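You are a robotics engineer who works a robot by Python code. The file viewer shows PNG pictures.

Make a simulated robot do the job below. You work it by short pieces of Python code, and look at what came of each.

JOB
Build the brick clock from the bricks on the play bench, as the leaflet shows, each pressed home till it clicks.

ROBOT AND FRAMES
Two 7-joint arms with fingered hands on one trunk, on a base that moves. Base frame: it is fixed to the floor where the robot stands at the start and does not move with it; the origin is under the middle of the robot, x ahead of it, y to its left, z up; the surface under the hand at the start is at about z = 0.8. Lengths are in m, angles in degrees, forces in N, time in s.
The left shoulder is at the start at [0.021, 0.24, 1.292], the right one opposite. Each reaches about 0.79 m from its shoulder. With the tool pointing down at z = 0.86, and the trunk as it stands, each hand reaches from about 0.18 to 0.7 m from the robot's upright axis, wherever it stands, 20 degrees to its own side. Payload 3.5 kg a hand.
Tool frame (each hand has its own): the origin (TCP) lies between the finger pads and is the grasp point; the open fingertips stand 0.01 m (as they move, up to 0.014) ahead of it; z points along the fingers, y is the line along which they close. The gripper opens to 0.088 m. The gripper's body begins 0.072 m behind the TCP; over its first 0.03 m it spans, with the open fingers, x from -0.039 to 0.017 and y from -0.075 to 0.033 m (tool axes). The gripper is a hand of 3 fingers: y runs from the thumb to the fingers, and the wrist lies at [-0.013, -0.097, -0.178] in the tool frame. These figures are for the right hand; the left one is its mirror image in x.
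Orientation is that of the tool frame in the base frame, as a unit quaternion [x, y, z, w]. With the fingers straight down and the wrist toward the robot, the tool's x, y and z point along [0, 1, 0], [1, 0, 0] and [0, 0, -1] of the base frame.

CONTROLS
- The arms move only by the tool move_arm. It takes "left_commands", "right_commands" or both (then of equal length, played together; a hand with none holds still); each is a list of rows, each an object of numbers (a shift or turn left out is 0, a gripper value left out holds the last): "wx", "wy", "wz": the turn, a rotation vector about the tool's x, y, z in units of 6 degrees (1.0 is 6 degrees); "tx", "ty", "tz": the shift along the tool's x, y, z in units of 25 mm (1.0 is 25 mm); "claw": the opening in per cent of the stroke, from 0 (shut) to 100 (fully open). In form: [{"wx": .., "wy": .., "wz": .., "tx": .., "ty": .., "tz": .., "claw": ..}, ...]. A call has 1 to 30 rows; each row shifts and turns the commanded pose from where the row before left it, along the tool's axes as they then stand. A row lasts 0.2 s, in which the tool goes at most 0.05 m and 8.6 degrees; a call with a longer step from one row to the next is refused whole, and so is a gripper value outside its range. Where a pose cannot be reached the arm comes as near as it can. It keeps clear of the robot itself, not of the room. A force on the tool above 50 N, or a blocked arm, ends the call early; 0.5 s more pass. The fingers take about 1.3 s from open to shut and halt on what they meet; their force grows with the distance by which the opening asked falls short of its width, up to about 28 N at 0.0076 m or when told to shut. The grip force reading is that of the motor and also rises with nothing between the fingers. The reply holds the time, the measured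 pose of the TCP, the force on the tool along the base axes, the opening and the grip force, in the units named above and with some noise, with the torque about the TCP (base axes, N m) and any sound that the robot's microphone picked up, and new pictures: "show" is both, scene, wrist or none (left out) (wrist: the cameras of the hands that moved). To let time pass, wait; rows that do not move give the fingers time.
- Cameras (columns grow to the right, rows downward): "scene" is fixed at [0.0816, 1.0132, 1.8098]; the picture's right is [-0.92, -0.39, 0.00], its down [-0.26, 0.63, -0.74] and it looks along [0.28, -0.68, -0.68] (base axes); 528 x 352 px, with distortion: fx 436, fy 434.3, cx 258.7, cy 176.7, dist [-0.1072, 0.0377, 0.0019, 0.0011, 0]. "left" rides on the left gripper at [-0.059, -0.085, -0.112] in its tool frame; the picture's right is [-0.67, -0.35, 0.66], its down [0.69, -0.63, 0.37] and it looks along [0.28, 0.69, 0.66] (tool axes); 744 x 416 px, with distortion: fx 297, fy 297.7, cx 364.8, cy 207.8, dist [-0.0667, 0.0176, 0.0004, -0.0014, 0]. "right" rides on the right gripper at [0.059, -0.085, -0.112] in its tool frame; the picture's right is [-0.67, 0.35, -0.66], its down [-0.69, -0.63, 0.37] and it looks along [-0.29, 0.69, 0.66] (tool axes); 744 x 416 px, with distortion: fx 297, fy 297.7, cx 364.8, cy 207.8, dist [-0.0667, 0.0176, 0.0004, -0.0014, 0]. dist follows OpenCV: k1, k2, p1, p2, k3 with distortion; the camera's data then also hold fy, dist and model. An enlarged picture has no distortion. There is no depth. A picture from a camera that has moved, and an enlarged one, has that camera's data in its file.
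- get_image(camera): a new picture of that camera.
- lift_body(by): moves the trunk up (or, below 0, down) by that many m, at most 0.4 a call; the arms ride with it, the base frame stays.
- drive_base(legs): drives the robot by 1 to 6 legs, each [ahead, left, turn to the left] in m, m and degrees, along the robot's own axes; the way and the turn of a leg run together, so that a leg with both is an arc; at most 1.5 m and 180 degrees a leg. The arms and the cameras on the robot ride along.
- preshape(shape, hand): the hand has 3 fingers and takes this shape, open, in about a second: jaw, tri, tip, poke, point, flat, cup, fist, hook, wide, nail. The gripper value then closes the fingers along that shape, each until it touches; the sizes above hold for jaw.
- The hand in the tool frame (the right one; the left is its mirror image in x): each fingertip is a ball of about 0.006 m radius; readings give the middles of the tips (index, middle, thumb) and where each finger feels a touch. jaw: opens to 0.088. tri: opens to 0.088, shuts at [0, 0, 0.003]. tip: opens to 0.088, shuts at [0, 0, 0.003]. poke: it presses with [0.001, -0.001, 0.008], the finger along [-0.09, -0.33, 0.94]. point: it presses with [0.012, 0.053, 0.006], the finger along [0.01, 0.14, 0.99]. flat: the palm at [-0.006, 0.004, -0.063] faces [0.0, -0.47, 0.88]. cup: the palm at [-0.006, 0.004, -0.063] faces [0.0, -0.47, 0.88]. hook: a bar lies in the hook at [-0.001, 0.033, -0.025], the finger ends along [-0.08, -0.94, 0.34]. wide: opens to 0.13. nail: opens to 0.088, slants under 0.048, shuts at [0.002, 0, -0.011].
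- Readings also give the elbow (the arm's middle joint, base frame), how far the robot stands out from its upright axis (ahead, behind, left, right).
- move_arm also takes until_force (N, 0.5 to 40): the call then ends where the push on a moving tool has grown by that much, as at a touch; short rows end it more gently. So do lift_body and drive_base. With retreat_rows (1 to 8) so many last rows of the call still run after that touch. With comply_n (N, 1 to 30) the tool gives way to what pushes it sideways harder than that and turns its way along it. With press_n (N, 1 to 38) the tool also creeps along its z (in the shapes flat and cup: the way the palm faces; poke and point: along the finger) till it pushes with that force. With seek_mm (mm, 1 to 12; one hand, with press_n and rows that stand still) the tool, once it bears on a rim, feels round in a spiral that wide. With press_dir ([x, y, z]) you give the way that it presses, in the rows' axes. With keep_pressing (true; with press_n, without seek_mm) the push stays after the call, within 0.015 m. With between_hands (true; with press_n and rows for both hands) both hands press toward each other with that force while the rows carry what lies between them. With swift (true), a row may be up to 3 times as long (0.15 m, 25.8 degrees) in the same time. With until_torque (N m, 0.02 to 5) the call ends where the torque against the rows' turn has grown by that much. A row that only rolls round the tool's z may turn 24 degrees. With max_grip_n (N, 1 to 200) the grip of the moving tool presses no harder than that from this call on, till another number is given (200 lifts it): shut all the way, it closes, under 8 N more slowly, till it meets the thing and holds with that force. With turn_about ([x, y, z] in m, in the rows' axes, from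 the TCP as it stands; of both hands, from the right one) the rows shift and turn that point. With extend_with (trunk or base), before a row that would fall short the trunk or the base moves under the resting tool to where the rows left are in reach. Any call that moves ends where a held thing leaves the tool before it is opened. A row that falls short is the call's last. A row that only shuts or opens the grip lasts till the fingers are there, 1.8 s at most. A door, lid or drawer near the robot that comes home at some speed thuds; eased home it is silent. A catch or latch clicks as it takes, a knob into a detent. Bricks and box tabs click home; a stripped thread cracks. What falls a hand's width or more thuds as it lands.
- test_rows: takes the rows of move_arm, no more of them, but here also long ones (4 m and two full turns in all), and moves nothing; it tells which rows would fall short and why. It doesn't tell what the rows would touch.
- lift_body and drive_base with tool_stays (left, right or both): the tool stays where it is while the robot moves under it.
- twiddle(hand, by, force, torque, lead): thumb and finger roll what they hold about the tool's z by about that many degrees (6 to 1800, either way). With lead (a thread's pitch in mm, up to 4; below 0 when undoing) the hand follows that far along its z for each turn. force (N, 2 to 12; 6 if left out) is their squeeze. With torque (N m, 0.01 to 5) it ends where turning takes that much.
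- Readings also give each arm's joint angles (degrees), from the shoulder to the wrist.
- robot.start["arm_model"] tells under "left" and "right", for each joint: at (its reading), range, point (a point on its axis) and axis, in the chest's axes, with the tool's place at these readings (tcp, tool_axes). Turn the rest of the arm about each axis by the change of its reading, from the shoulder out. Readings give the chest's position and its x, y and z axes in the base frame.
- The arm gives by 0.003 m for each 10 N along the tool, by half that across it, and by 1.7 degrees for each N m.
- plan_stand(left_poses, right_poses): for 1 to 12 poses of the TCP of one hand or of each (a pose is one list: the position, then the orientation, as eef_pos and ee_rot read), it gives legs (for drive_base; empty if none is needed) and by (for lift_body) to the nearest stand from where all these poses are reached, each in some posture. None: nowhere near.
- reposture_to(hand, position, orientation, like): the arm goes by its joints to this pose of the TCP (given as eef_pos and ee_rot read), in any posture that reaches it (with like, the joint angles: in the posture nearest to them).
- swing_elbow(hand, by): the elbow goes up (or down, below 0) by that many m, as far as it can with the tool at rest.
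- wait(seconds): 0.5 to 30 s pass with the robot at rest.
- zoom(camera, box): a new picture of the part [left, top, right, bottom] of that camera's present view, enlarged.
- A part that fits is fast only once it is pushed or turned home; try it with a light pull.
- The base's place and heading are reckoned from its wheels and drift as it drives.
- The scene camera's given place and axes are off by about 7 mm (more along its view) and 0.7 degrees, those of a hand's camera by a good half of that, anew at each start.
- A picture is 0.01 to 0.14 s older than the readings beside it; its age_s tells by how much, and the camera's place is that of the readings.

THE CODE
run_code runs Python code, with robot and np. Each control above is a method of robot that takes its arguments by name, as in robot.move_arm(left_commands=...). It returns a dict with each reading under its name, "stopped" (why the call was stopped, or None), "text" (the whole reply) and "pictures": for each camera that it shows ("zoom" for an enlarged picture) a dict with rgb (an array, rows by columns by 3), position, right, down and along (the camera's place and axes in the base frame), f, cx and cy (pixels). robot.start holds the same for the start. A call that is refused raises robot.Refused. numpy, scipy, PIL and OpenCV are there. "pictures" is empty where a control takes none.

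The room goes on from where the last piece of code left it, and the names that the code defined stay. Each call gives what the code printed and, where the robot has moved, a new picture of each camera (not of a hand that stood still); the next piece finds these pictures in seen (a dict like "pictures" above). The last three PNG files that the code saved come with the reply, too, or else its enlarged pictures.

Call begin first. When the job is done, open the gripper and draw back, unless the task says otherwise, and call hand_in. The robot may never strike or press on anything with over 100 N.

Request:
begin()

```text
The code runs in /workdir/runs/start0.
clock: 0.0
left_eef_pos: [0.373, 0.2283, 1.0593]
left_ee_rot: [0.707, 0.708, -0.001, -0.001]
left_wrist_force: [0.4, -0.3, 0.0]
left_ft_torque: [-0.01, 0.03, 0.03]
left_opening: 0.0878
left_finger_force: 0.0
left_shape: jaw
left_fingertips: [[-0.0042, 0.0491, 0.0019], [0.009, 0.0499, 0.0035], [0.0001, -0.0502, 0.0012]]
left_joint angles: [13.7, -3.2, 5.7, 139.4, 59.6, -150.8, 58.2]
left_elbow: [0.1091, 0.2233, 1.0043]
right_eef_pos: [0.5161, -0.2144, 1.103]
right_ee_rot: [0.707, 0.707, 0.0, 0.0]
right_wrist_force: [-0.2, -0.2, 0.1]
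right_ft_torque: [-0.02, -0.01, 0.0]
right_opening: 0.0874
right_finger_force: 0.1
right_shape: jaw
right_fingertips: [[0.0044, 0.0489, 0.0021], [-0.0095, 0.05, 0.0032], [0.0, -0.0504, 0.0015]]
right_joint angles: [37.6, 5.0, 7.1, 109.2, 53.4, -137.0, 55.6]
right_elbow: [0.2257, -0.2447, 1.068]
trunk travel left (down, up): [-0.366, 0.088]
robot x, y, heading: [0.0009, -0.0015, 0.1]
stands out: [0.579, 0.23, 0.3, 0.304]
chest position: [-0.0204, 0.0001, 1.2926]
chest axes: [[0.9997, 0.0, -0.024], [0.0, 1.0, 0.0], [0.024, 0.0, 0.9997]]
at 0 s; pictures: scene, right, left
```

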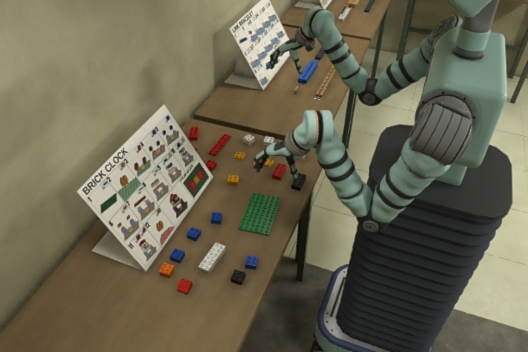

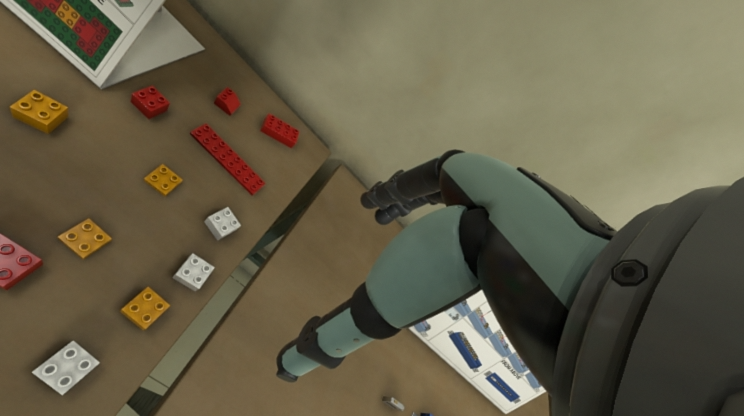

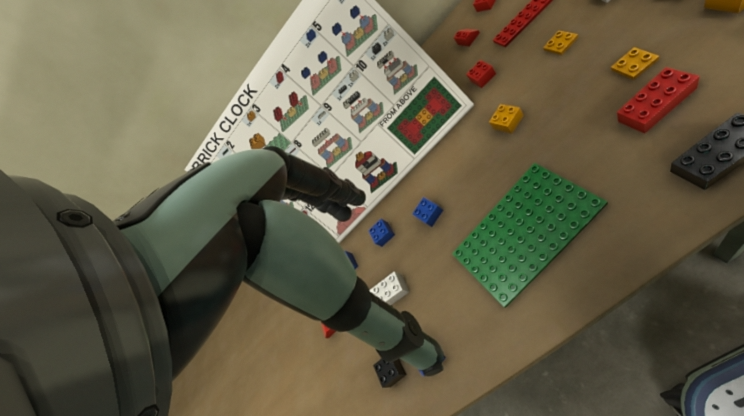

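```python
from PIL import Image
import cv2, json
def save(p,name): Image.fromarray(p['rgb']).save(name)
r=robot.zoom(camera='scene',box=[70,95,230,275]); print(r['text']); print({k:(v.shape if k=='rgb' else v) for k,v in r['pictures']['zoom'].items()})
save(r['pictures']['zoom'],'a.png')
r=robot.zoom(camera='scene',box=[140,110,330,300]); save(r['pictures']['zoom'],'b.png')
print(robot.start.keys())
print(robot.start['arm_model'])
print({k:(v.shape if k=='rgb' else v) for k,v in robot.start['pictures']['left'].items()})
```

```text
1.91 times; it has an f, cx and cy of its own
{'position': array([0.0816, 1.0132, 1.8098]), 'right': array([-0.9227, -0.3856,  0.    ]), 'down': array([-0.2613,  0.6253, -0.7354]), 'along': array([ 0.2836, -0.6785, -0.6777]), 'f': 833.3, 'cx': 476.3, 'cy': 161.0, 'age_s': 0.063, 'rgb': (354, 528, 3)}
dict_keys(['stopped', 'text', 'clock', 'left_eef_pos', 'left_ee_rot', 'left_wrist_force', 'left_ft_torque', 'left_opening', 'left_finger_force', 'left_shape', 'left_fingertips', 'left_joint angles', 'left_elbow', 'right_eef_pos', 'right_ee_rot', 'right_wrist_force', 'right_ft_torque', 'right_opening', 'right_finger_force', 'right_shape', 'right_fingertips', 'right_joint angles', 'right_elbow', 'trunk travel left (down, up)', 'robot x, y, heading', 'stands out', 'chest position', 'chest axes', 'pictures', 'arm_model'])
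{'left': {'at': [13.67, -3.18, 5.73, 139.4, 59.62, -150.75, 58.22], 'range': [[-66.0, 170.0], [-23.0, 147.0], [-147.0, 147.0], [2.0, 144.0], [-164.0, 164.0], [-164.0, 164.0], [-172.0, 172.0]], 'point': [[0.0377, 0.1731, 0.0011], [0.0424, 0.2403, 0.0017], [0.0625, 0.2346, -0.0862], [0.1378, 0.2221, -0.2848], [0.2059, 0.2277, -0.2174], [0.2962, 0.2408, -0.0458], [0.3303, 0.2409, -0.089]], 'axis': [[0.0005, -0.9553, -0.2955], [0.9712, -0.0699, 0.2276], [-0.2234, 0.0633, 0.9727], [0.015, -0.9975, 0.0683], [-0.4647, -0.0675, -0.8829], [-0.8872, -0.4568, -0.0646], [-0.6204, -0.0009, 0.7843]], 'slides': [False, False, False, False, False, False, False], 'tcp': [0.3972, 0.2283, -0.2213], 'tool_axes': [[-0.0009, 1.0, 0.0004], [0.9997, 0.0009, 0.0235], [0.0235, 0.0004, -0.9997]]}, 'right': {'at': [37.55, 5.04, 7.14, 109.2, 53.38, -137.04, 55.56], 'range': [[-66.0, 170.0], [-23.0, 147.0], [-147.0, 147.0], [2.0, 144.0], [-164.0, 164.0], [-164.0, 164.0], [-172.0, 172.0]], 'point': [[0.0377, -0.173, 0.0012], [0.0498, -0.2391, 0.0051], [0.1037, -0.2417, -0.0673], [0.2528, -0.2459, -0.219], [0.328, -0.2405, -0.1597], [0.4369, -0.2283, 0.0008], [0.4711, -0.2283, -0.0423]], 'axis': [[-0.0005, -0.9553, 0.2955], [-0.7917, -0.1801, -0.5837], [0.5973, -0.028, -0.8015], [0.0286, -0.998, 0.0562], [0.5605, 0.0626, 0.8258], [0.8704, -0.4897, 0.052], [0.6215, -0.0001, -0.7835]], 'slides': [False, False, False, False, False, False, False], 'tcp': [0.5382, -0.2156, -0.1746], 'tool_axes': [[0.0, 1.0, -0.0001], [0.9997, 0.0, 0.0248], [0.0248, -0.0001, -0.9997]]}}
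{'position': array([0.2881, 0.1692, 1.1712]), 'right': array([-0.3491, -0.6689, -0.6563]), 'down': array([-0.6297,  0.6861, -0.3643]), 'along': array([ 0.694 ,  0.2861, -0.6607]), 'f': 297.0, 'cx': 364.8, 'cy': 207.8, 'fy': 297.7, 'dist': array([-0.0667,  0.0176,  0.0004, -0.0014,  0.    ]), 'model': 'radial', 'age_s': 0.027, 'rgb': (416, 744, 3)}
at 0 s; pictures: a.png, b.png
```

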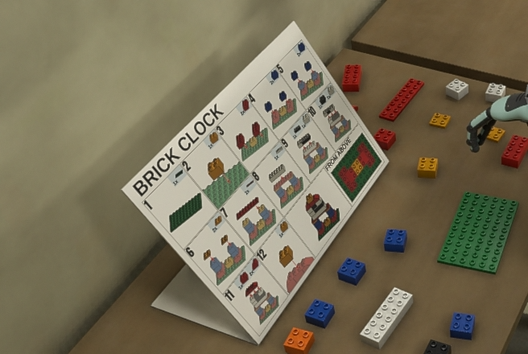

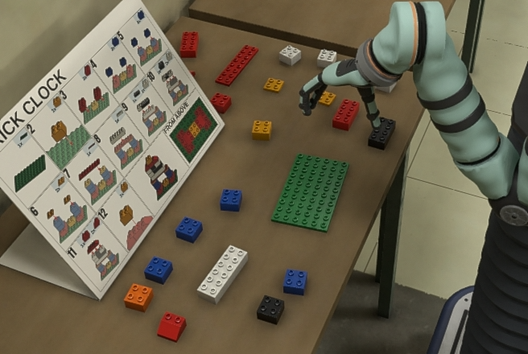

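```python
from scipy.spatial.transform import Rotation as Rot
np.set_printoptions(precision=4,suppress=True,linewidth=150)
def ray(p,u,v):
    fy=p.get('fy',p['f'])
    if 'dist' in p and p['dist'] is not None:
        K=np.array([[p['f'],0,p['cx']],[0,fy,p['cy']],[0,0,1]])
        x,y=cv2.undistortPoints(np.array([[[u,v]]],float),K,np.array(p['dist'],float))[0,0]
    else:
        x,y=(u-p['cx'])/p['f'],(v-p['cy'])/fy
    d=np.array(p['right'])*x+np.array(p['down'])*y+np.array(p['along'])
    return np.array(p['position']),d/np.linalg.norm(d)
def hit(p,u,v,z):
    o,d=ray(p,u,v); return o+d*(z-o[2])/d[2]
def proj(p,P):
    P=np.atleast_2d(np.array(P,float))-np.array(p['position'])
    R=np.array([p['right'],p['down'],p['along']]); Q=P@R.T
    x=Q[:,0]/Q[:,2]; y=Q[:,1]/Q[:,2]
    if 'dist' in p and p['dist'] is not None:
        k1,k2,p1,p2,k3=p['dist']; r2=x*x+y*y; s=1+k1*r2+k2*r2**2+k3*r2**3
        x,y=x*s+2*p1*x*y+p2*(r2+2*x*x), y*s+p1*(r2+2*y*y)+2*p2*x*y
    return np.stack([p['f']*x+p['cx'],p.get('fy',p['f'])*y+p['cy']],1)
def tri(obs):
    A=np.zeros((3,3));b=np.zeros(3)
    for p,u,v in obs:
        o,d=ray(p,u,v);M=np.eye(3)-np.outer(d,d);A+=M;b+=M@o
    X=np.linalg.solve(A,b)
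    return X,[float(np.linalg.norm(np.cross(X-ray(p,u,v)[0],ray(p,u,v)[1]))) for p,u,v in obs]
S=robot.start['pictures']
for nm,a,b in [('leaf br',(S['scene'],212,175),(S['left'],474,105)),('leaf bl',(S['scene'],146,271),(S['left'],338,241)),
  ('plate1',(S['scene'],239,229),(S['left'],455,255)),('plate2',(S['scene'],269,235),(S['left'],504,305)),('plate3',(S['scene'],281,198),(S['left'],607,203)),('plate4',(S['scene'],253,194),(S['left'],536,164))]:
    print(nm,tri([a,b]))
r=robot.zoom(camera='left',box=[280,0,480,200]); save(r['pictures']['zoom'],'a.png')
r=robot.zoom(camera='scene',box=[75,150,163,210]); save(r['pictures']['zoom'],'b.png')
r=robot.zoom(camera='scene',box=[120,115,208,175]); save(r['pictures']['zoom'],'c.png')
```

```text
leaf br (array([0.6435, 0.0758, 0.8198]), [0.0009198402555347365, 0.0009198402555350602])
leaf bl (array([0.693 , 0.4455, 0.7495]), [0.018839670998586782, 0.01883967099858672])
plate1 (array([0.4726, 0.2447, 0.8083]), [0.006572070645536818, 0.006572070645536893])
plate2 (array([0.3833, 0.2329, 0.8084]), [0.009051953585084208, 0.00905195358508421])
plate3 (array([0.3992, 0.0842, 0.8189]), [0.006838547947179105, 0.0068385479471792235])
plate4 (array([0.4904, 0.0947, 0.8135]), [0.00656659447794669, 0.006566594477946634])
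at 0 s; pictures: a.png, b.png, c.png
```

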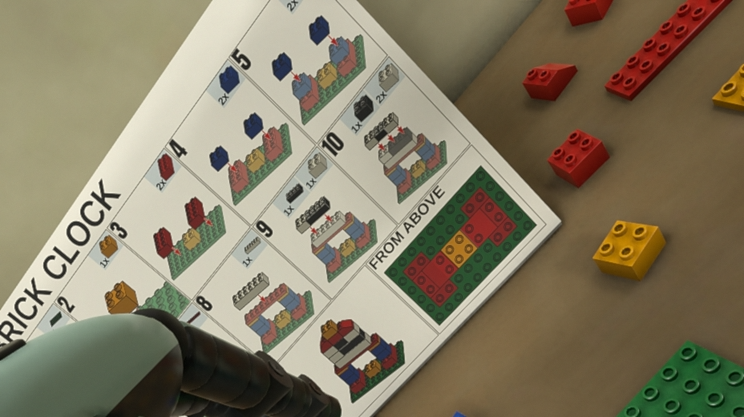

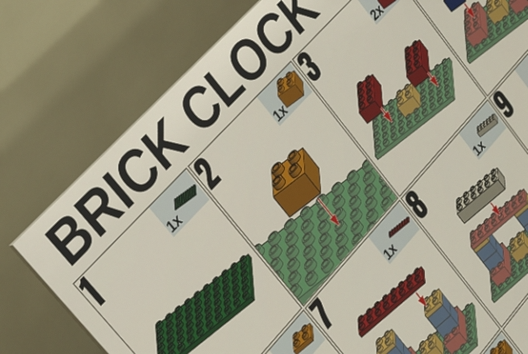

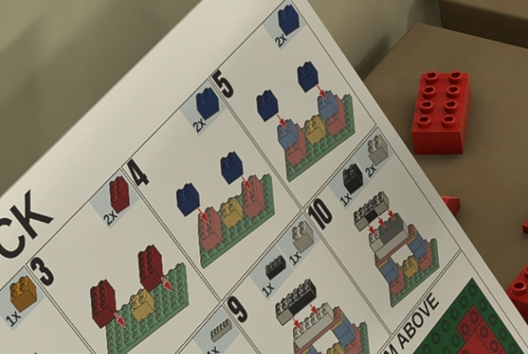

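```python
state={'r':robot.start}
def upd(r):
    if 'left_eef_pos' in r or 'right_eef_pos' in r:
        d=dict(state['r']); d.update(r); state['r']=d
    return r
def pose(h):
    r=state['r']; return np.array(r[h+'_eef_pos'],float),Rot.from_quat(r[h+'_ee_rot'])
def mkrows(p0,R0,p1,R1,step=0.04,astep=7.5,claw=None,nmin=1):
    p1=np.array(p1,float)
    rv=(R0.inv()*R1).as_rotvec(); 
    n=int(max(nmin,np.ceil(np.linalg.norm(p1-p0)/step),np.ceil(np.degrees(np.linalg.norm(rv))/astep)))
    rows=[]
    for i in range(n):
        Ri=R0*Rot.from_rotvec(rv*i/n)
        t=Ri.inv().apply((p1-p0)/n)/0.025; w=np.degrees(rv/n)/6
        row=dict(tx=float(t[0]),ty=float(t[1]),tz=float(t[2]),wx=float(w[0]),wy=float(w[1]),wz=float(w[2]))
        if claw is not None: row['claw']=float(claw)
        rows.append(row)
    return rows
def mv(h,rows,**kw):
    return upd(robot.move_arm(**{h+'_commands':rows},**kw))
def brief(h,r=None):
    r=r or state['r']
    print(h,'pos',r[h+'_eef_pos'],'rot',r[h+'_ee_rot'],'F',r[h+'_wrist_force'],'open',r[h+'_opening'],'grip',r[h+'_finger_force'],'stopped',r['stopped'],'t',r['clock'])
def goto(h,p,R=None,step=0.04,astep=7.5,claw=None,quiet=False,**kw):
    p0,R0=pose(h); R=R0 if R is None else R
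    rows=mkrows(p0,R0,p,R,step,astep,claw)
    for i in range(0,len(rows),30):
        r=mv(h,rows[i:i+30],**kw)
        if r['stopped']: break
    if not quiet or r['stopped']: brief(h)
    return r
def Rdown(yaw=0): # yaw: rotation about base z from the standard down pose
    return Rot.from_euler('z',yaw,degrees=True)*Rot.from_matrix(np.array([[0,1,0],[1,0,0],[0,0,-1]]).T)
r=goto('left',[0.42,0.44,1.06],Rdown(0))
print(r['text'])
```

```text
left pos [0.4196, 0.4406, 1.0597] rot [0.707, 0.707, -0.002, 0.0] F [0.7, -0.2, -0.2] open 0.0878 grip 0.0 stopped None t 1.9
clock: 1.9
left_eef_pos: [0.4196, 0.4406, 1.0597]
left_ee_rot: [0.707, 0.707, -0.002, 0.0]
left_wrist_force: [0.7, -0.2, -0.2]
left_ft_torque: [0.02, 0.01, -0.03]
left_opening: 0.0878
left_finger_force: 0.0
left_shape: jaw
left_fingertips: [[-0.0042, 0.0491, 0.0019], [0.009, 0.0499, 0.0035], [0.0001, -0.0502, 0.0012]]
left_joint angles: [16.3, 25.9, 31.8, 113.6, 77.7, -128.5, 34.2]
left_elbow: [0.1247, 0.3799, 1.0437]
right_eef_pos: [0.5152, -0.2146, 1.1023]
right_ee_rot: [0.707, 0.707, 0.0, 0.0]
right_wrist_force: [-0.4, 0.8, 1.1]
right_ft_torque: [-0.01, 0.0, 0.02]
right_opening: 0.0874
right_finger_force: 0.1
right_shape: jaw
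right_fingertips: [[0.0044, 0.0489, 0.0021], [-0.0095, 0.05, 0.0032], [0.0, -0.0504, 0.0015]]
right_joint angles: [37.5, 5.0, 7.1, 109.2, 53.4, -137.1, 55.6]
right_elbow: [0.2257, -0.2447, 1.068]
left joints allow a turn about the tool's z of: [120.0, -170.0]
trunk travel left (down, up): [-0.366, 0.088]
robot x, y, heading: [0.0009, -0.0015, 0.1]
stands out: [0.579, 0.23, 0.512, 0.304]
chest position: [-0.0213, 0.0009, 1.2916]
chest axes: [[0.9997, 0.0, -0.0241], [0.0, 1.0, -0.0005], [0.0241, 0.0005, 0.9997]]
at 2 s; pictures: scene, left
```

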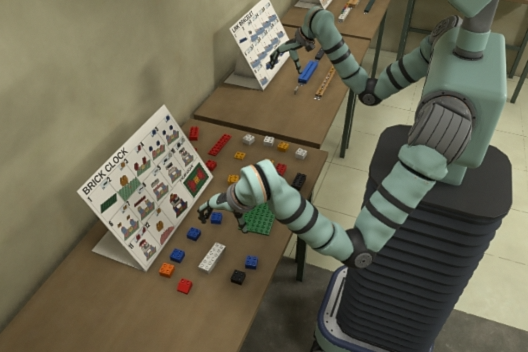

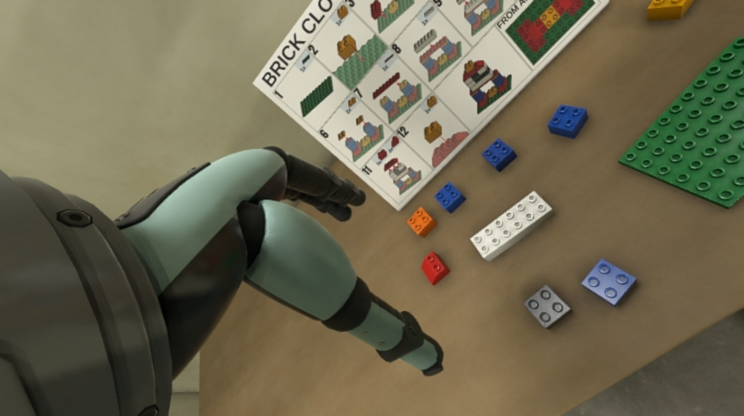

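```python
L1=seen['left']; SC=seen['scene']
TL=tri([(SC,76,191),(L1,253,81)]);BL=tri([(SC,146,271),(L1,399,210)]);BR=tri([(SC,212,175),(L1,610,2),(S['left'],474,105)])
print(TL,BL,BR)
TL,BL,BR=TL[0],BL[0],BR[0]
def rect(p,O,U,V,w,h):
    uu,vv=np.meshgrid((np.arange(w)+.5)/w,(np.arange(h)+.5)/h)
    P=O+uu[...,None]*U+vv[...,None]*V
    q=proj(p,P.reshape(-1,3)).reshape(h,w,2).astype(np.float32)
    return cv2.remap(p['rgb'],q[...,0],q[...,1],cv2.INTER_CUBIC)
def zoom_on(cam,base,P,pad=3):
    q=proj(base,P); b=[q[:,0].min()-pad,q[:,1].min()-pad,q[:,0].max()+pad,q[:,1].max()+pad]
    H,W=base['rgb'].shape[:2]
    b=[int(max(0,b[0])),int(max(0,b[1])),int(min(W,b[2])),int(min(H,b[3]))]
    return robot.zoom(camera=cam,box=b)['pictures']['zoom']
U=BR-BL;V=BL-TL
def panel(cam,base,u0,u1,v0,v1,w=900):
    O=TL+u0*U+v0*V; a=(u1-u0)*U; b=(v1-v0)*V
    z=zoom_on(cam,base,[O,O+a,O+b,O+a+b])
    return rect(z,O,a,b,w,int(w*np.linalg.norm(b)/np.linalg.norm(a)))
Image.fromarray(panel('left',L1,0,1,0,1,1200)).save('a.png')
Image.fromarray(panel('left',L1,0,0.45,0.4,1,1000)).save('b.png')
Image.fromarray(panel('left',L1,0.35,0.8,0.4,1,1000)).save('c.png')
```

```text
(array([0.7954, 0.4868, 1.0632]), [0.0020394072068367366, 0.002039407206837015]) (array([0.6429, 0.4868, 0.8121]), [0.0047766176860721, 0.004776617686071965]) (array([0.6478, 0.0768, 0.8143]), [0.005585760765769389, 0.007273259344606151, 0.001870240633021367])
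at 2 s; pictures: a.png, b.png, c.png
```

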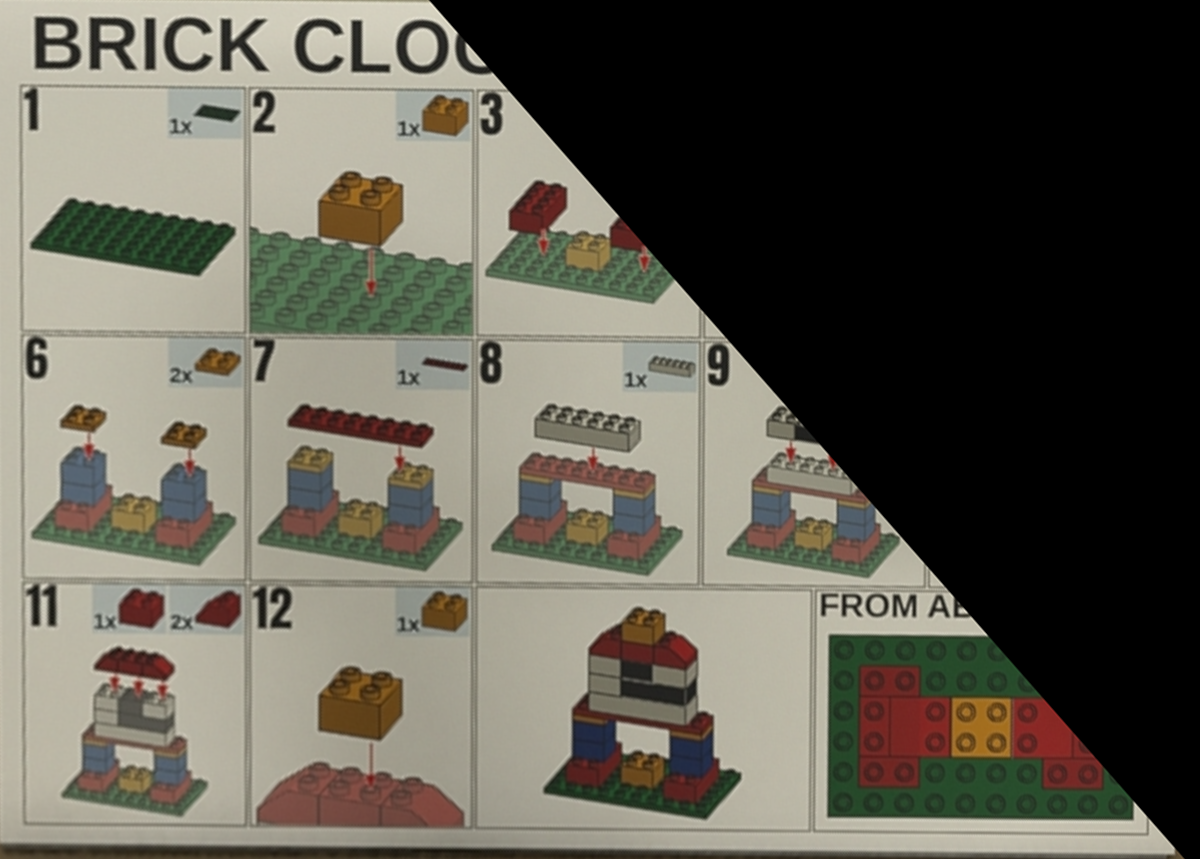

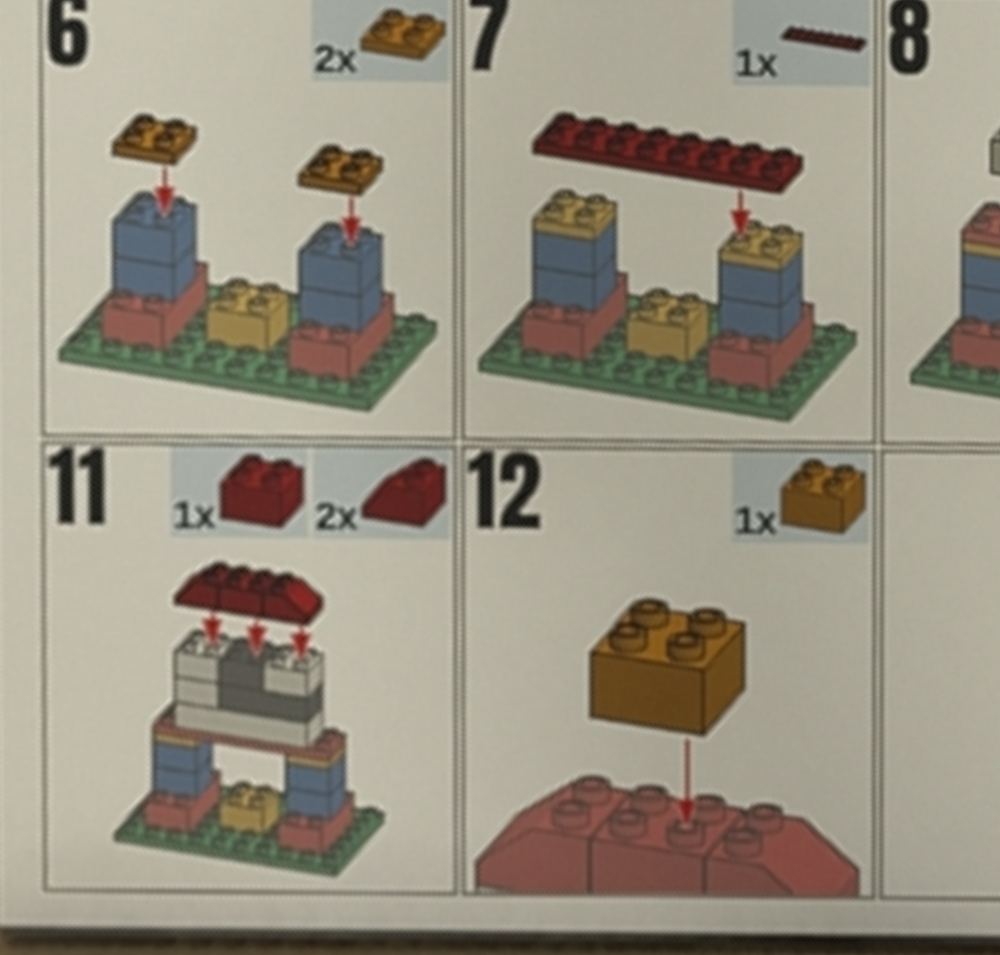

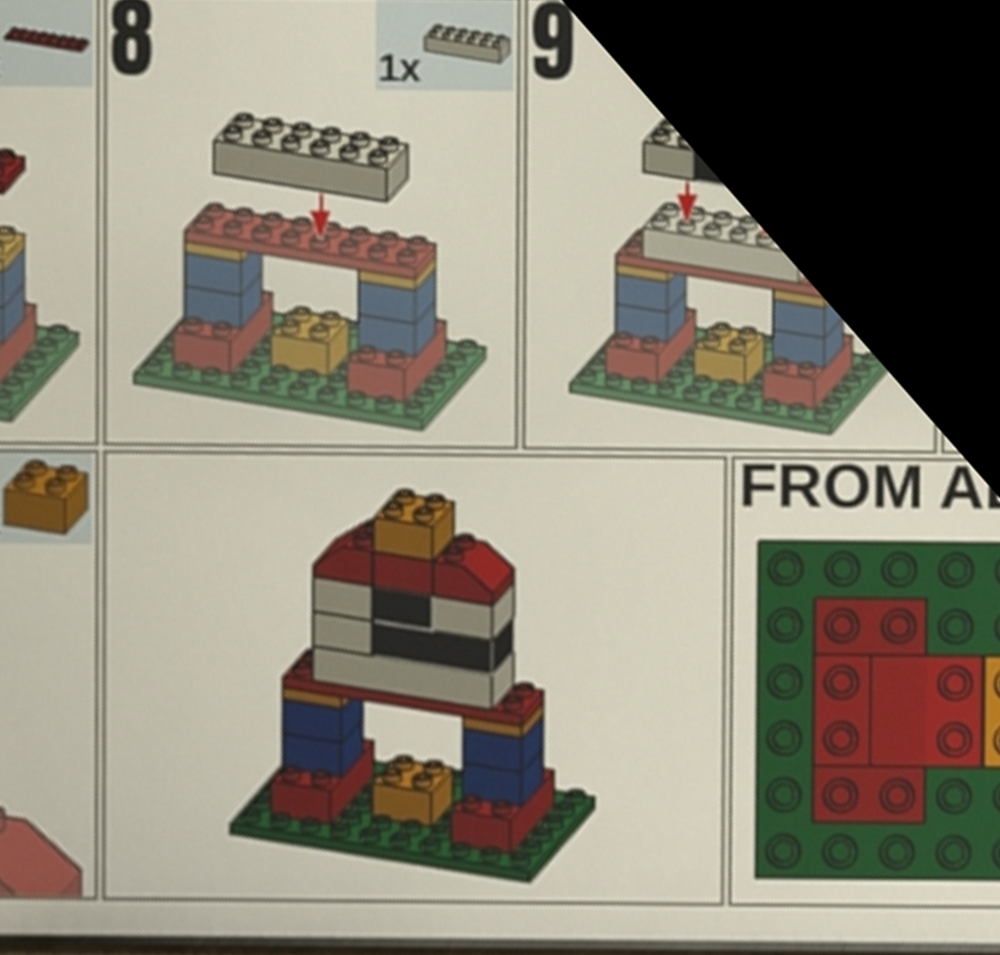

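```python
goto('left',[0.44,0.25,1.10],Rdown(0))
L2=robot.get_image(camera='left')['pictures']['left']
Image.fromarray(panel('left',L2,0.38,1,0.08,0.42,1300)).save('a.png')
Image.fromarray(panel('left',L2,0.56,1,0.36,0.72,1200)).save('b.png')
Image.fromarray(panel('left',L2,0.38,1,0.66,1,1300)).save('c.png')
```

```text
left pos [0.4396, 0.2501, 1.1007] rot [0.707, 0.707, 0.001, 0.002] F [0.5, -1.0, 0.9] open 0.0878 grip 0.0 stopped None t 4.0
at 4 s; pictures: scene, left, a.png, b.png, c.png
```

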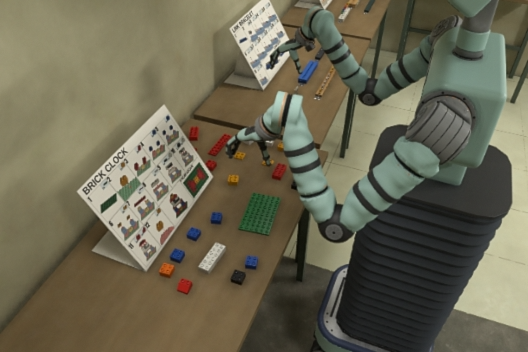

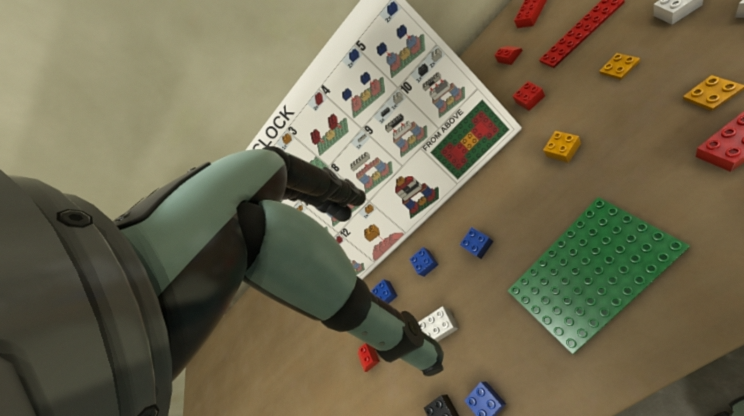

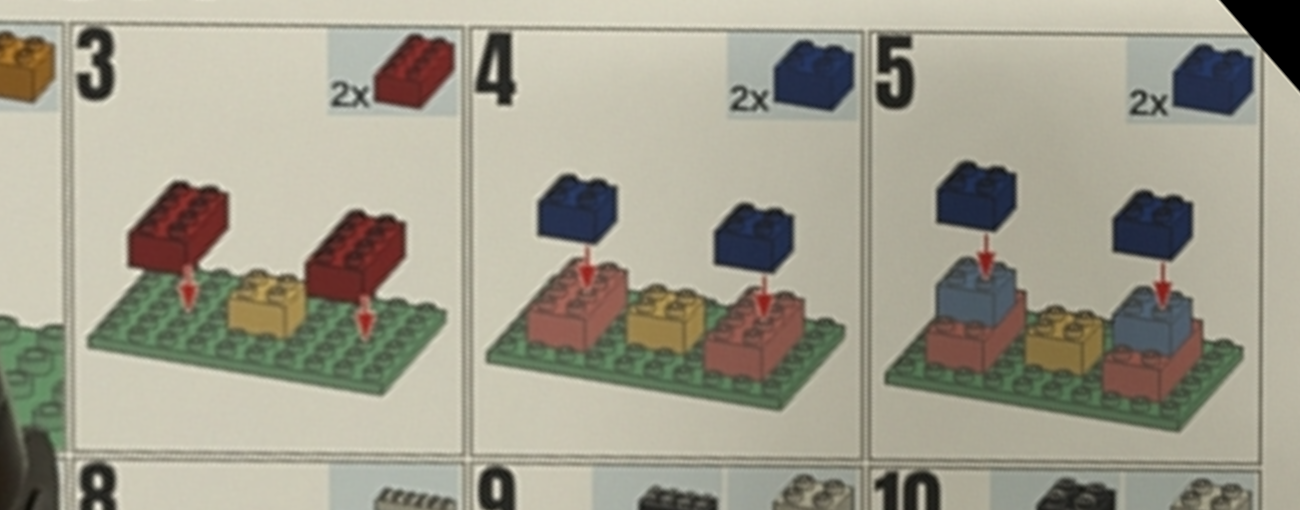

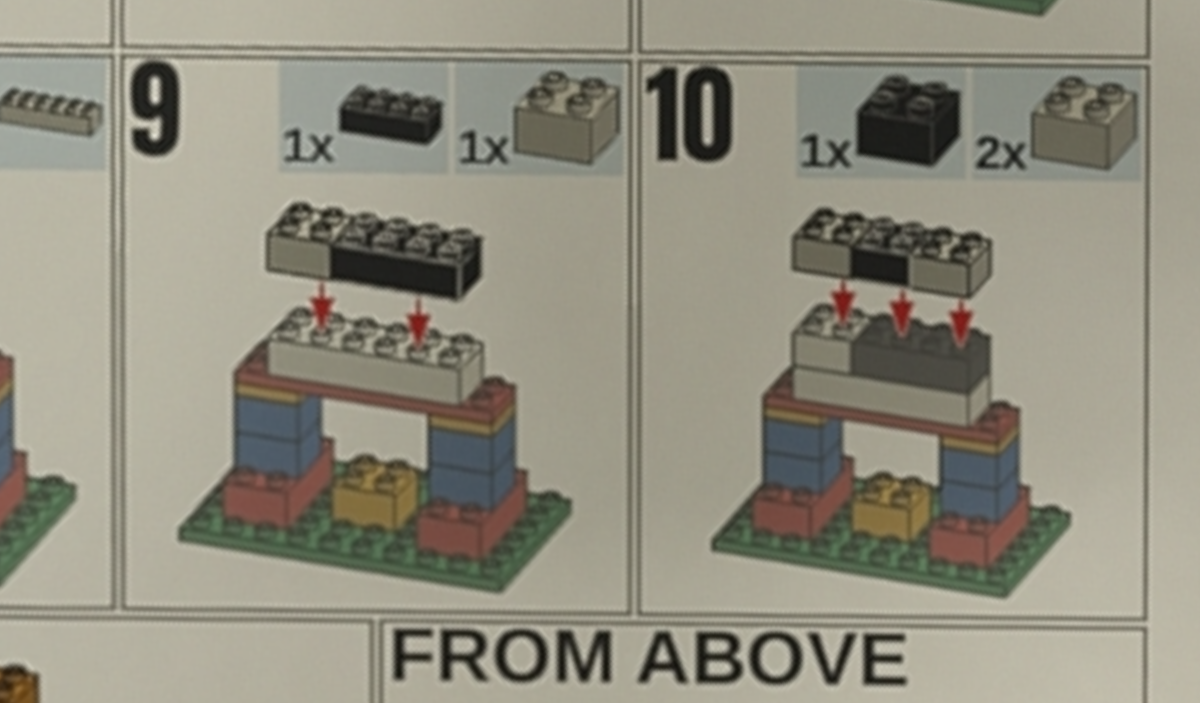

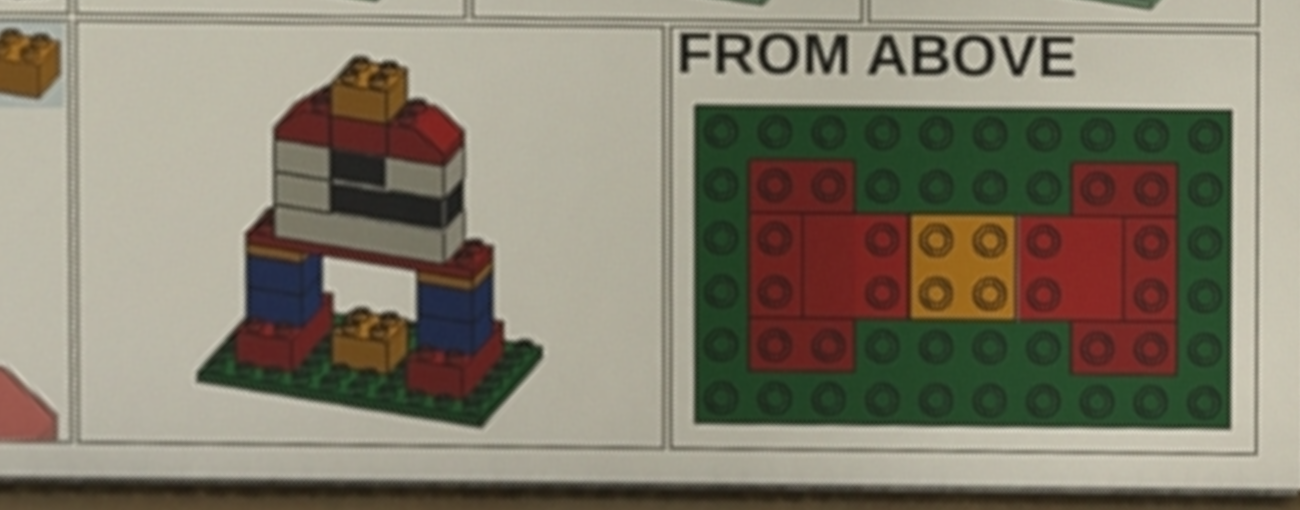

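```python
def topdown(p,x0,x1,y0,y1,z,res=0.0005):
    # picture up = +x, picture right = -y
    w=int(round((y1-y0)/res));h=int(round((x1-x0)/res))
    return rect(p,np.array([x1,y1,z]),np.array([0,y0-y1,0.]),np.array([x0-x1,0,0.]),w,h)
def grid(img,x0,x1,y0,y1,res,st=0.05):
    img=img.copy()
    for x in np.arange(np.ceil(x0/st)*st,x1,st):
        v=int((x1-x)/res); cv2.line(img,(0,v),(12,v),(255,255,0),1); cv2.putText(img,'%.2f'%x,(14,v+4),0,0.4,(255,255,0),1)
    for y in np.arange(np.ceil(y0/st)*st,y1,st):
        u=int((y1-y)/res); cv2.line(img,(u,0),(u,12),(255,255,0),1); cv2.putText(img,'%.2f'%y,(u-14,24),0,0.4,(255,255,0),1)
    return img
goto('right',[0.47,-0.16,1.10],Rdown(0))
R1=robot.get_image(camera='right')['pictures']['right']
a=(0.3,0.8,-0.25,0.25)
Image.fromarray(grid(topdown(R1,*a,0.825),*a,0.0005)).save('a.png')
a=(0.3,0.8,0.05,0.6)
Image.fromarray(grid(topdown(L1,*a,0.825),*a,0.0005)).save('b.png')
z=robot.zoom(camera='left',box=[500,190,700,360])['pictures']['zoom']; save(z,'c.png')
```

```text
right pos [0.4674, -0.1595, 1.1017] rot [0.707, 0.707, 0.0, 0.0] F [0.1, -0.1, 0.0] open 0.0875 grip 0.1 stopped None t 5.5
at 6 s; pictures: scene, right, a.png, b.png, c.png
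```

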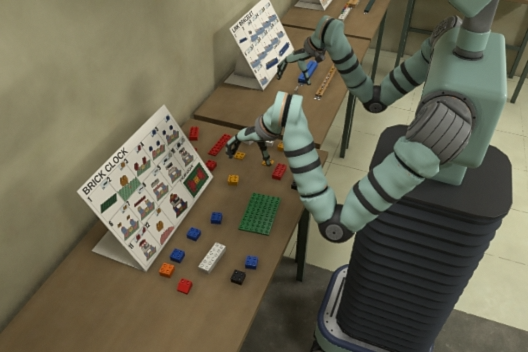

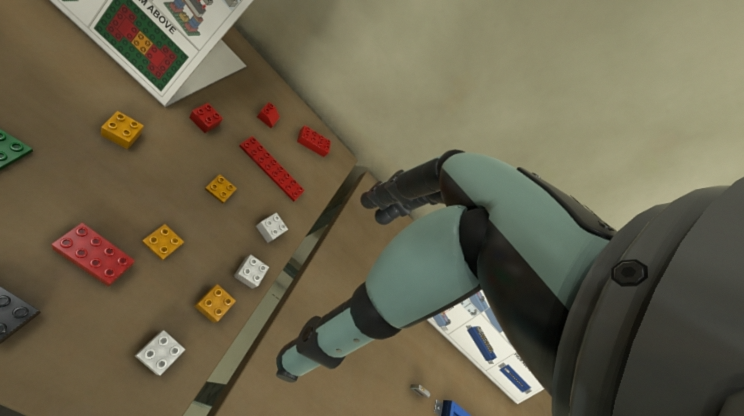

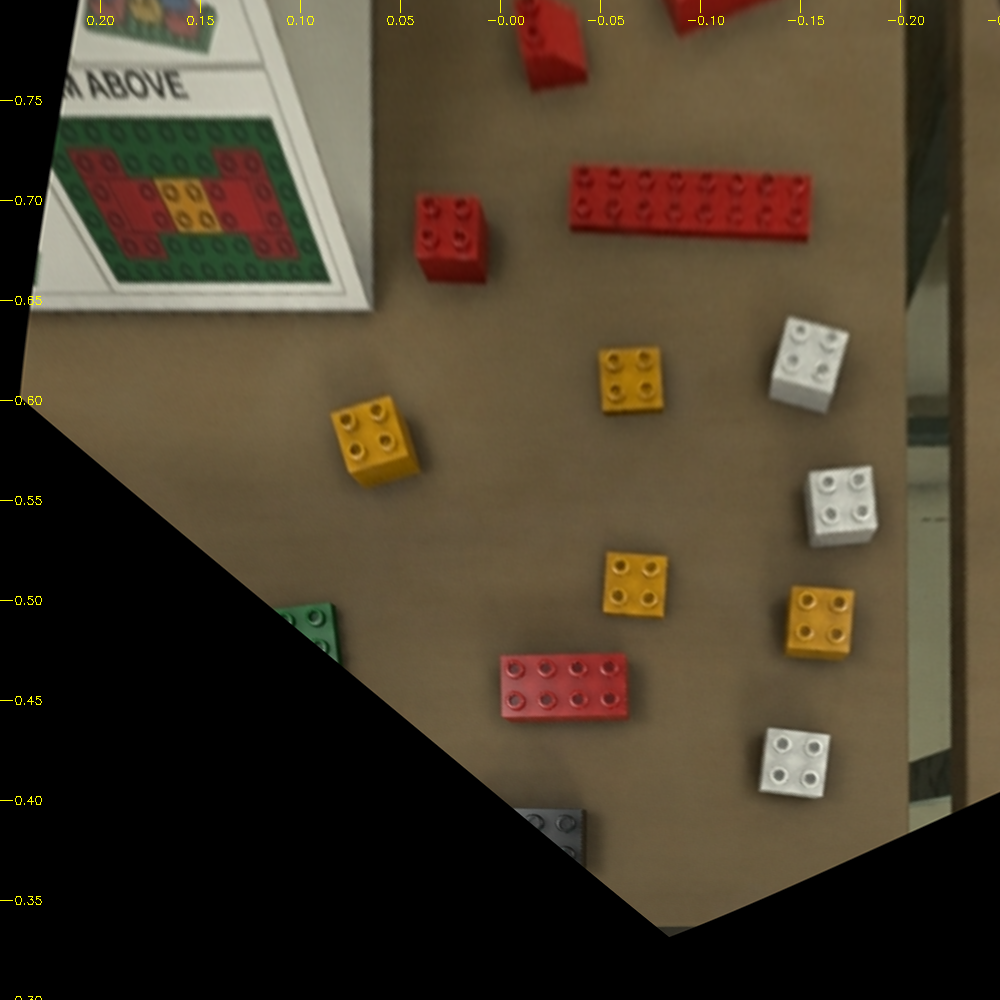

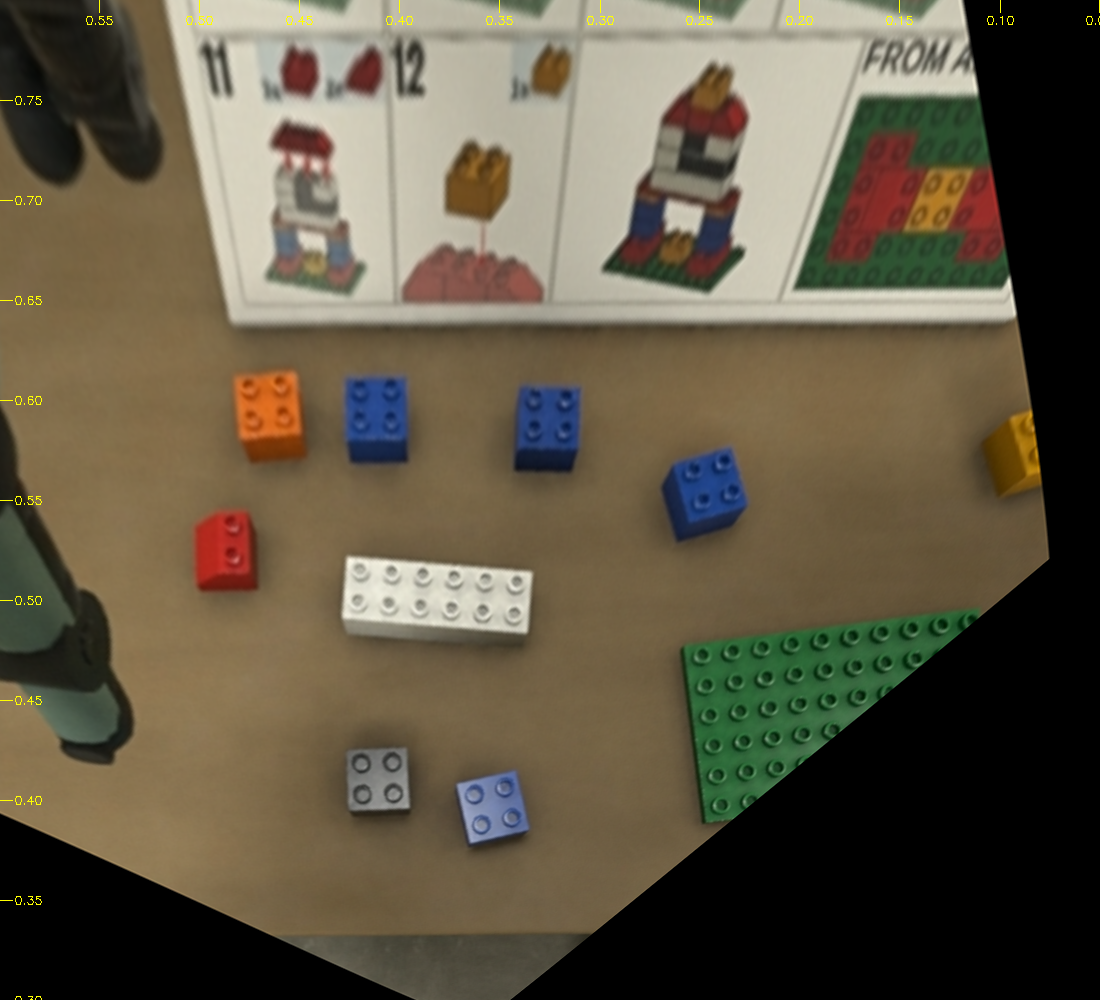

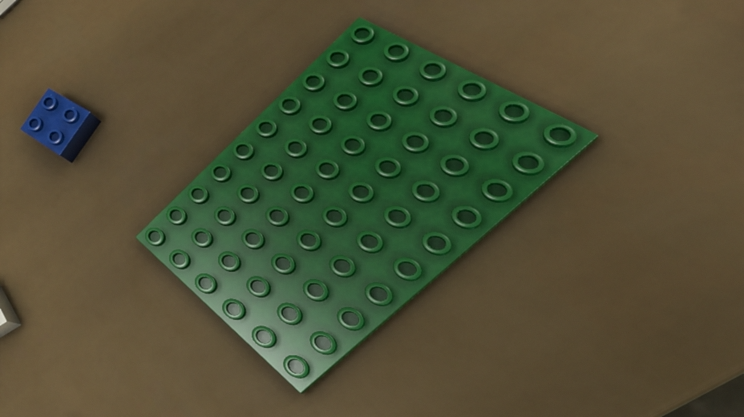

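```python
goto('left',[0.44,0.23,0.95],Rdown(0))
L3=robot.get_image(camera='left')['pictures']['left']
q=proj(L3,[[0.44,0.17,0.81],[0.555,0.245,0.82]]);print(q)
def zoom_at(cam,uv,k=6):
    w=744/k;h=416/k
    u=np.clip(uv[0],w/2,744-w/2);v=np.clip(uv[1],h/2,416-h/2)
    return robot.zoom(camera=cam,box=[float(u-w/2),float(v-h/2),float(u+w/2),float(v+h/2)])['pictures']['zoom']
z=zoom_at('left',q[0],5);save(z,'a.png');print({k:v for k,v in z.items() if k!='rgb'})
z=zoom_at('left',q[1],5);save(z,'b.png')
z=zoom_at('left',(340,200),5);save(z,'c.png')
print({k:v for k,v in L3.items() if k!='rgb'})
```

```text
left pos [0.4382, 0.2292, 0.9509] rot [0.707, 0.707, 0.001, -0.001] F [-0.4, 0.3, -1.0] open 0.0878 grip 0.1 stopped None t 6.8
[[537.7511 255.3472]
 [400.3666 219.2011]]
{'position': array([0.3536, 0.1702, 1.0622]), 'right': array([-0.3491, -0.6691, -0.656 ]), 'down': array([-0.6307,  0.6855, -0.3636]), 'along': array([ 0.693 ,  0.2868, -0.6614]), 'f': 1377.4, 'cx': -461.6, 'cy': -21.3, 'age_s': 0.048}
{'position': array([0.3536, 0.1702, 1.0622]), 'right': array([-0.3491, -0.6691, -0.656 ]), 'down': array([-0.6307,  0.6855, -0.3636]), 'along': array([ 0.693 ,  0.2868, -0.6614]), 'f': 297.0, 'cx': 364.8, 'cy': 207.8, 'fy': 297.7, 'dist': array([-0.0667,  0.0176,  0.0004, -0.0014,  0.    ]), 'model': 'radial', 'age_s': 0.048}
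at 7 s; pictures: scene, left, a.png, b.png, c.png
```

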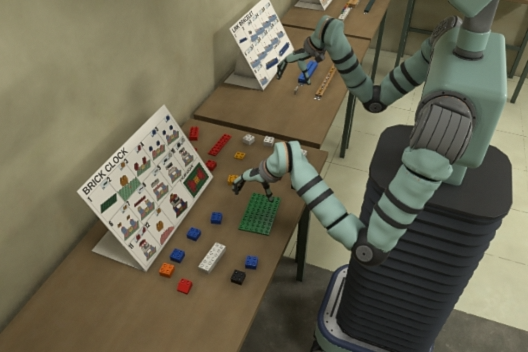

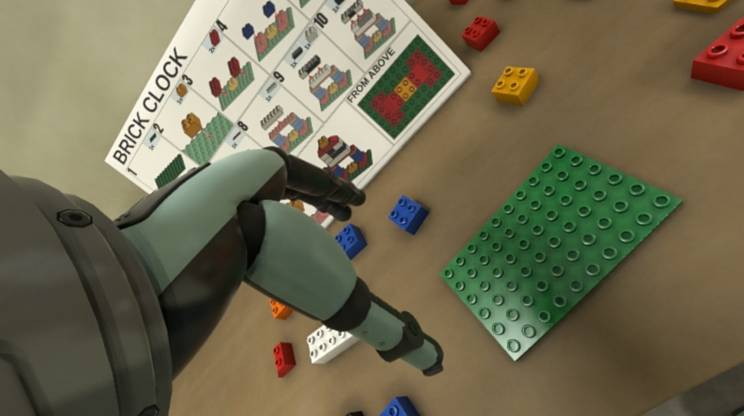

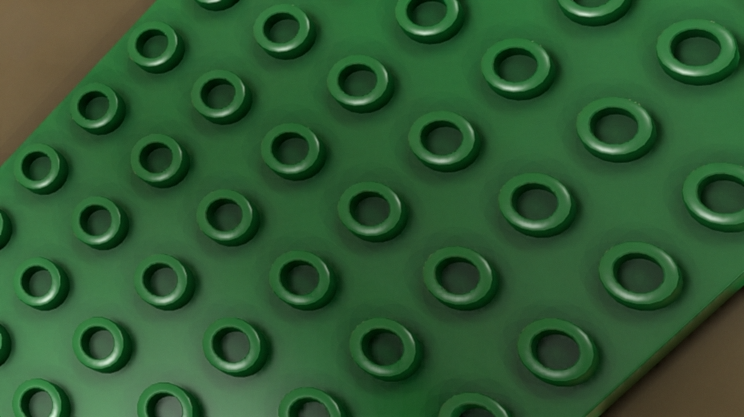

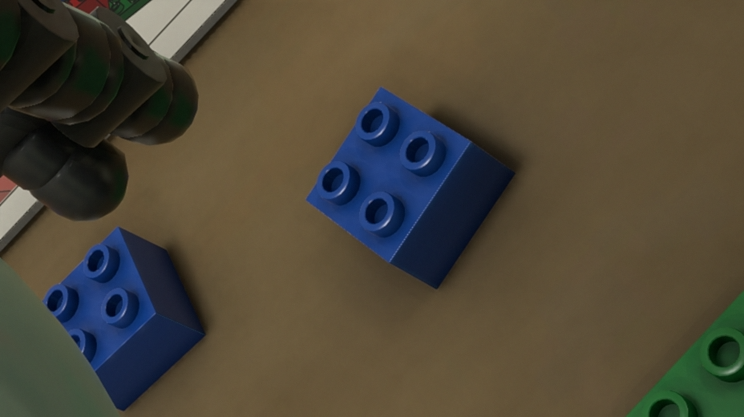

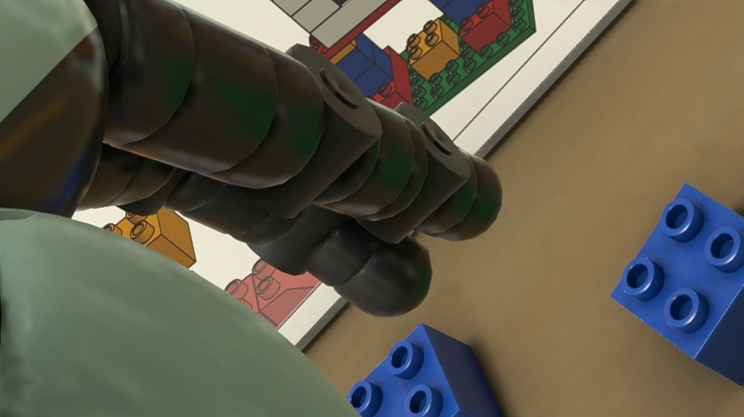

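```python
import time
def P7(p,yaw=0): return [float(x) for x in p]+[float(x) for x in Rdown(yaw).as_quat()]
def test(h,p,R):
    p0,R0=pose(h); rows=mkrows(p0,R0,p,R,step=0.2,astep=40)
    return robot.test_rows(**{h+'_commands':rows})['text']
for h,p,yaw in [('right',[0.80,-0.11,0.82],0),('right',[0.70,-0.095,0.81],0),('right',[0.44,0.11,0.83],5),('right',[0.44,0.21,0.83],5),('right',[0.44,0.21,1.0],5),('left',[0.44,0.11,0.83],5),('left',[0.59,0.41,0.82],0),('left',[0.58,0.065,0.82],15),('left',[0.457,-0.032,0.82],90),('left',[0.457,-0.032,0.82],-90),('left',[0.457,-0.032,0.82],0)]:
    print(h,p,yaw,test(h,p,Rdown(yaw)))
print(robot.plan_stand(right_poses=[P7([0.80,-0.11,0.82]),P7([0.77,-0.027,0.82]),P7([0.42,-0.148,0.82]),P7([0.44,0.21,0.83],5),P7([0.44,0.21,1.0],5)],left_poses=[P7([0.59,0.41,0.82]),P7([0.525,0.487,0.82]),P7([0.44,0.11,0.83],5),P7([0.44,0.11,1.0],5)])['text'])
```

```text
right [0.8, -0.11, 0.82] 0 right hand would fall short: row 2, 3 (row 2: the arm is stretched; short by 0.013 m and 0.0 degrees; the last pose is in reach with the trunk moved by -0.35 m; with extend_with the robot looks for a place from which the rows are in reach)
right fingertips at the last pose, as now bent (base frame): [[0.849, -0.106, 0.817], [0.85, -0.12, 0.816], [0.75, -0.111, 0.818]]
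right [0.7, -0.095, 0.81] 0 right hand would fall short: row 2 (row 2: the arm is stretched; short by 0.077 m and 0.0 degrees; the last pose is in reach with the trunk moved by -0.2 m; with extend_with the robot looks for a place from which the rows are in reach)
right fingertips at the last pose, as now bent (base frame): [[0.749, -0.091, 0.807], [0.75, -0.105, 0.806], [0.65, -0.096, 0.808]]
right [0.44, 0.11, 0.83] 5 every row is in reach
right fingertips at the last pose, as now bent (base frame): [[0.489, 0.118, 0.827], [0.491, 0.104, 0.826], [0.391, 0.105, 0.828]]
right [0.44, 0.21, 0.83] 5 right hand would fall short: row 3 (row 3: the arm would meet the robot's body; short by 0.093 m and 1.0 degrees; the last pose is in reach with the trunk moved by -0.25 m; with extend_with the robot looks for a place from which the rows are in reach)
right fingertips at the last pose, as now bent (base frame): [[0.489, 0.218, 0.827], [0.491, 0.204, 0.826], [0.391, 0.205, 0.828]]
right [0.44, 0.21, 1.0] 5 right hand would fall short: row 2 (row 2: the arm would meet the robot's body; short by 0.083 m and 1.0 degrees; the last pose is in reach with the trunk moved by -0.05 m; with extend_with the robot looks for a place from which the rows are in reach)
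right fingertips at the last pose, as now bent (base frame): [[0.489, 0.218, 0.997], [0.491, 0.205, 0.996], [0.391, 0.205, 0.998]]
left [0.44, 0.11, 0.83] 5 every row is in reach
left fingertips at the last pose, as now bent (base frame): [[0.491, 0.11, 0.827], [0.491, 0.124, 0.826], [0.392, 0.106, 0.828]]
left [0.59, 0.41, 0.82] 0 every row is in reach
left fingertips at the last pose, as now bent (base frame): [[0.641, 0.406, 0.818], [0.642, 0.42, 0.817], [0.542, 0.411, 0.819]]
left [0.58, 0.065, 0.82] 15 every row is in reach
left fingertips at the last pose, as now bent (base frame): [[0.63, 0.074, 0.817], [0.628, 0.087, 0.816], [0.533, 0.053, 0.818]]
left [0.457, -0.032, 0.82] 90 left hand would fall short: row 3 (row 3: the arm would meet the robot's body; short by 0.04 m and 13.0 degrees; the last pose is in reach with the trunk moved by -0.25 m; with extend_with the robot looks for a place from which the rows are in reach)
left fingertips at the last pose, as now bent (base frame): [[0.464, 0.018, 0.817], [0.45, 0.019, 0.816], [0.459, -0.081, 0.818]]
left [0.457, -0.032, 0.82] -90 every row is in reach
left fingertips at the last pose, as now bent (base frame): [[0.454, -0.08, 0.817], [0.468, -0.081, 0.816], [0.459, 0.019, 0.818]]
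left [0.457, -0.032, 0.82] 0 every row is in reach
left fingertips at the last pose, as now bent (base frame): [[0.508, -0.036, 0.817], [0.509, -0.022, 0.816], [0.409, -0.031, 0.818]]
legs: [[0.15, 0.15, 0.0]]
by: -0.1
at 7 s; pictures: scene
```

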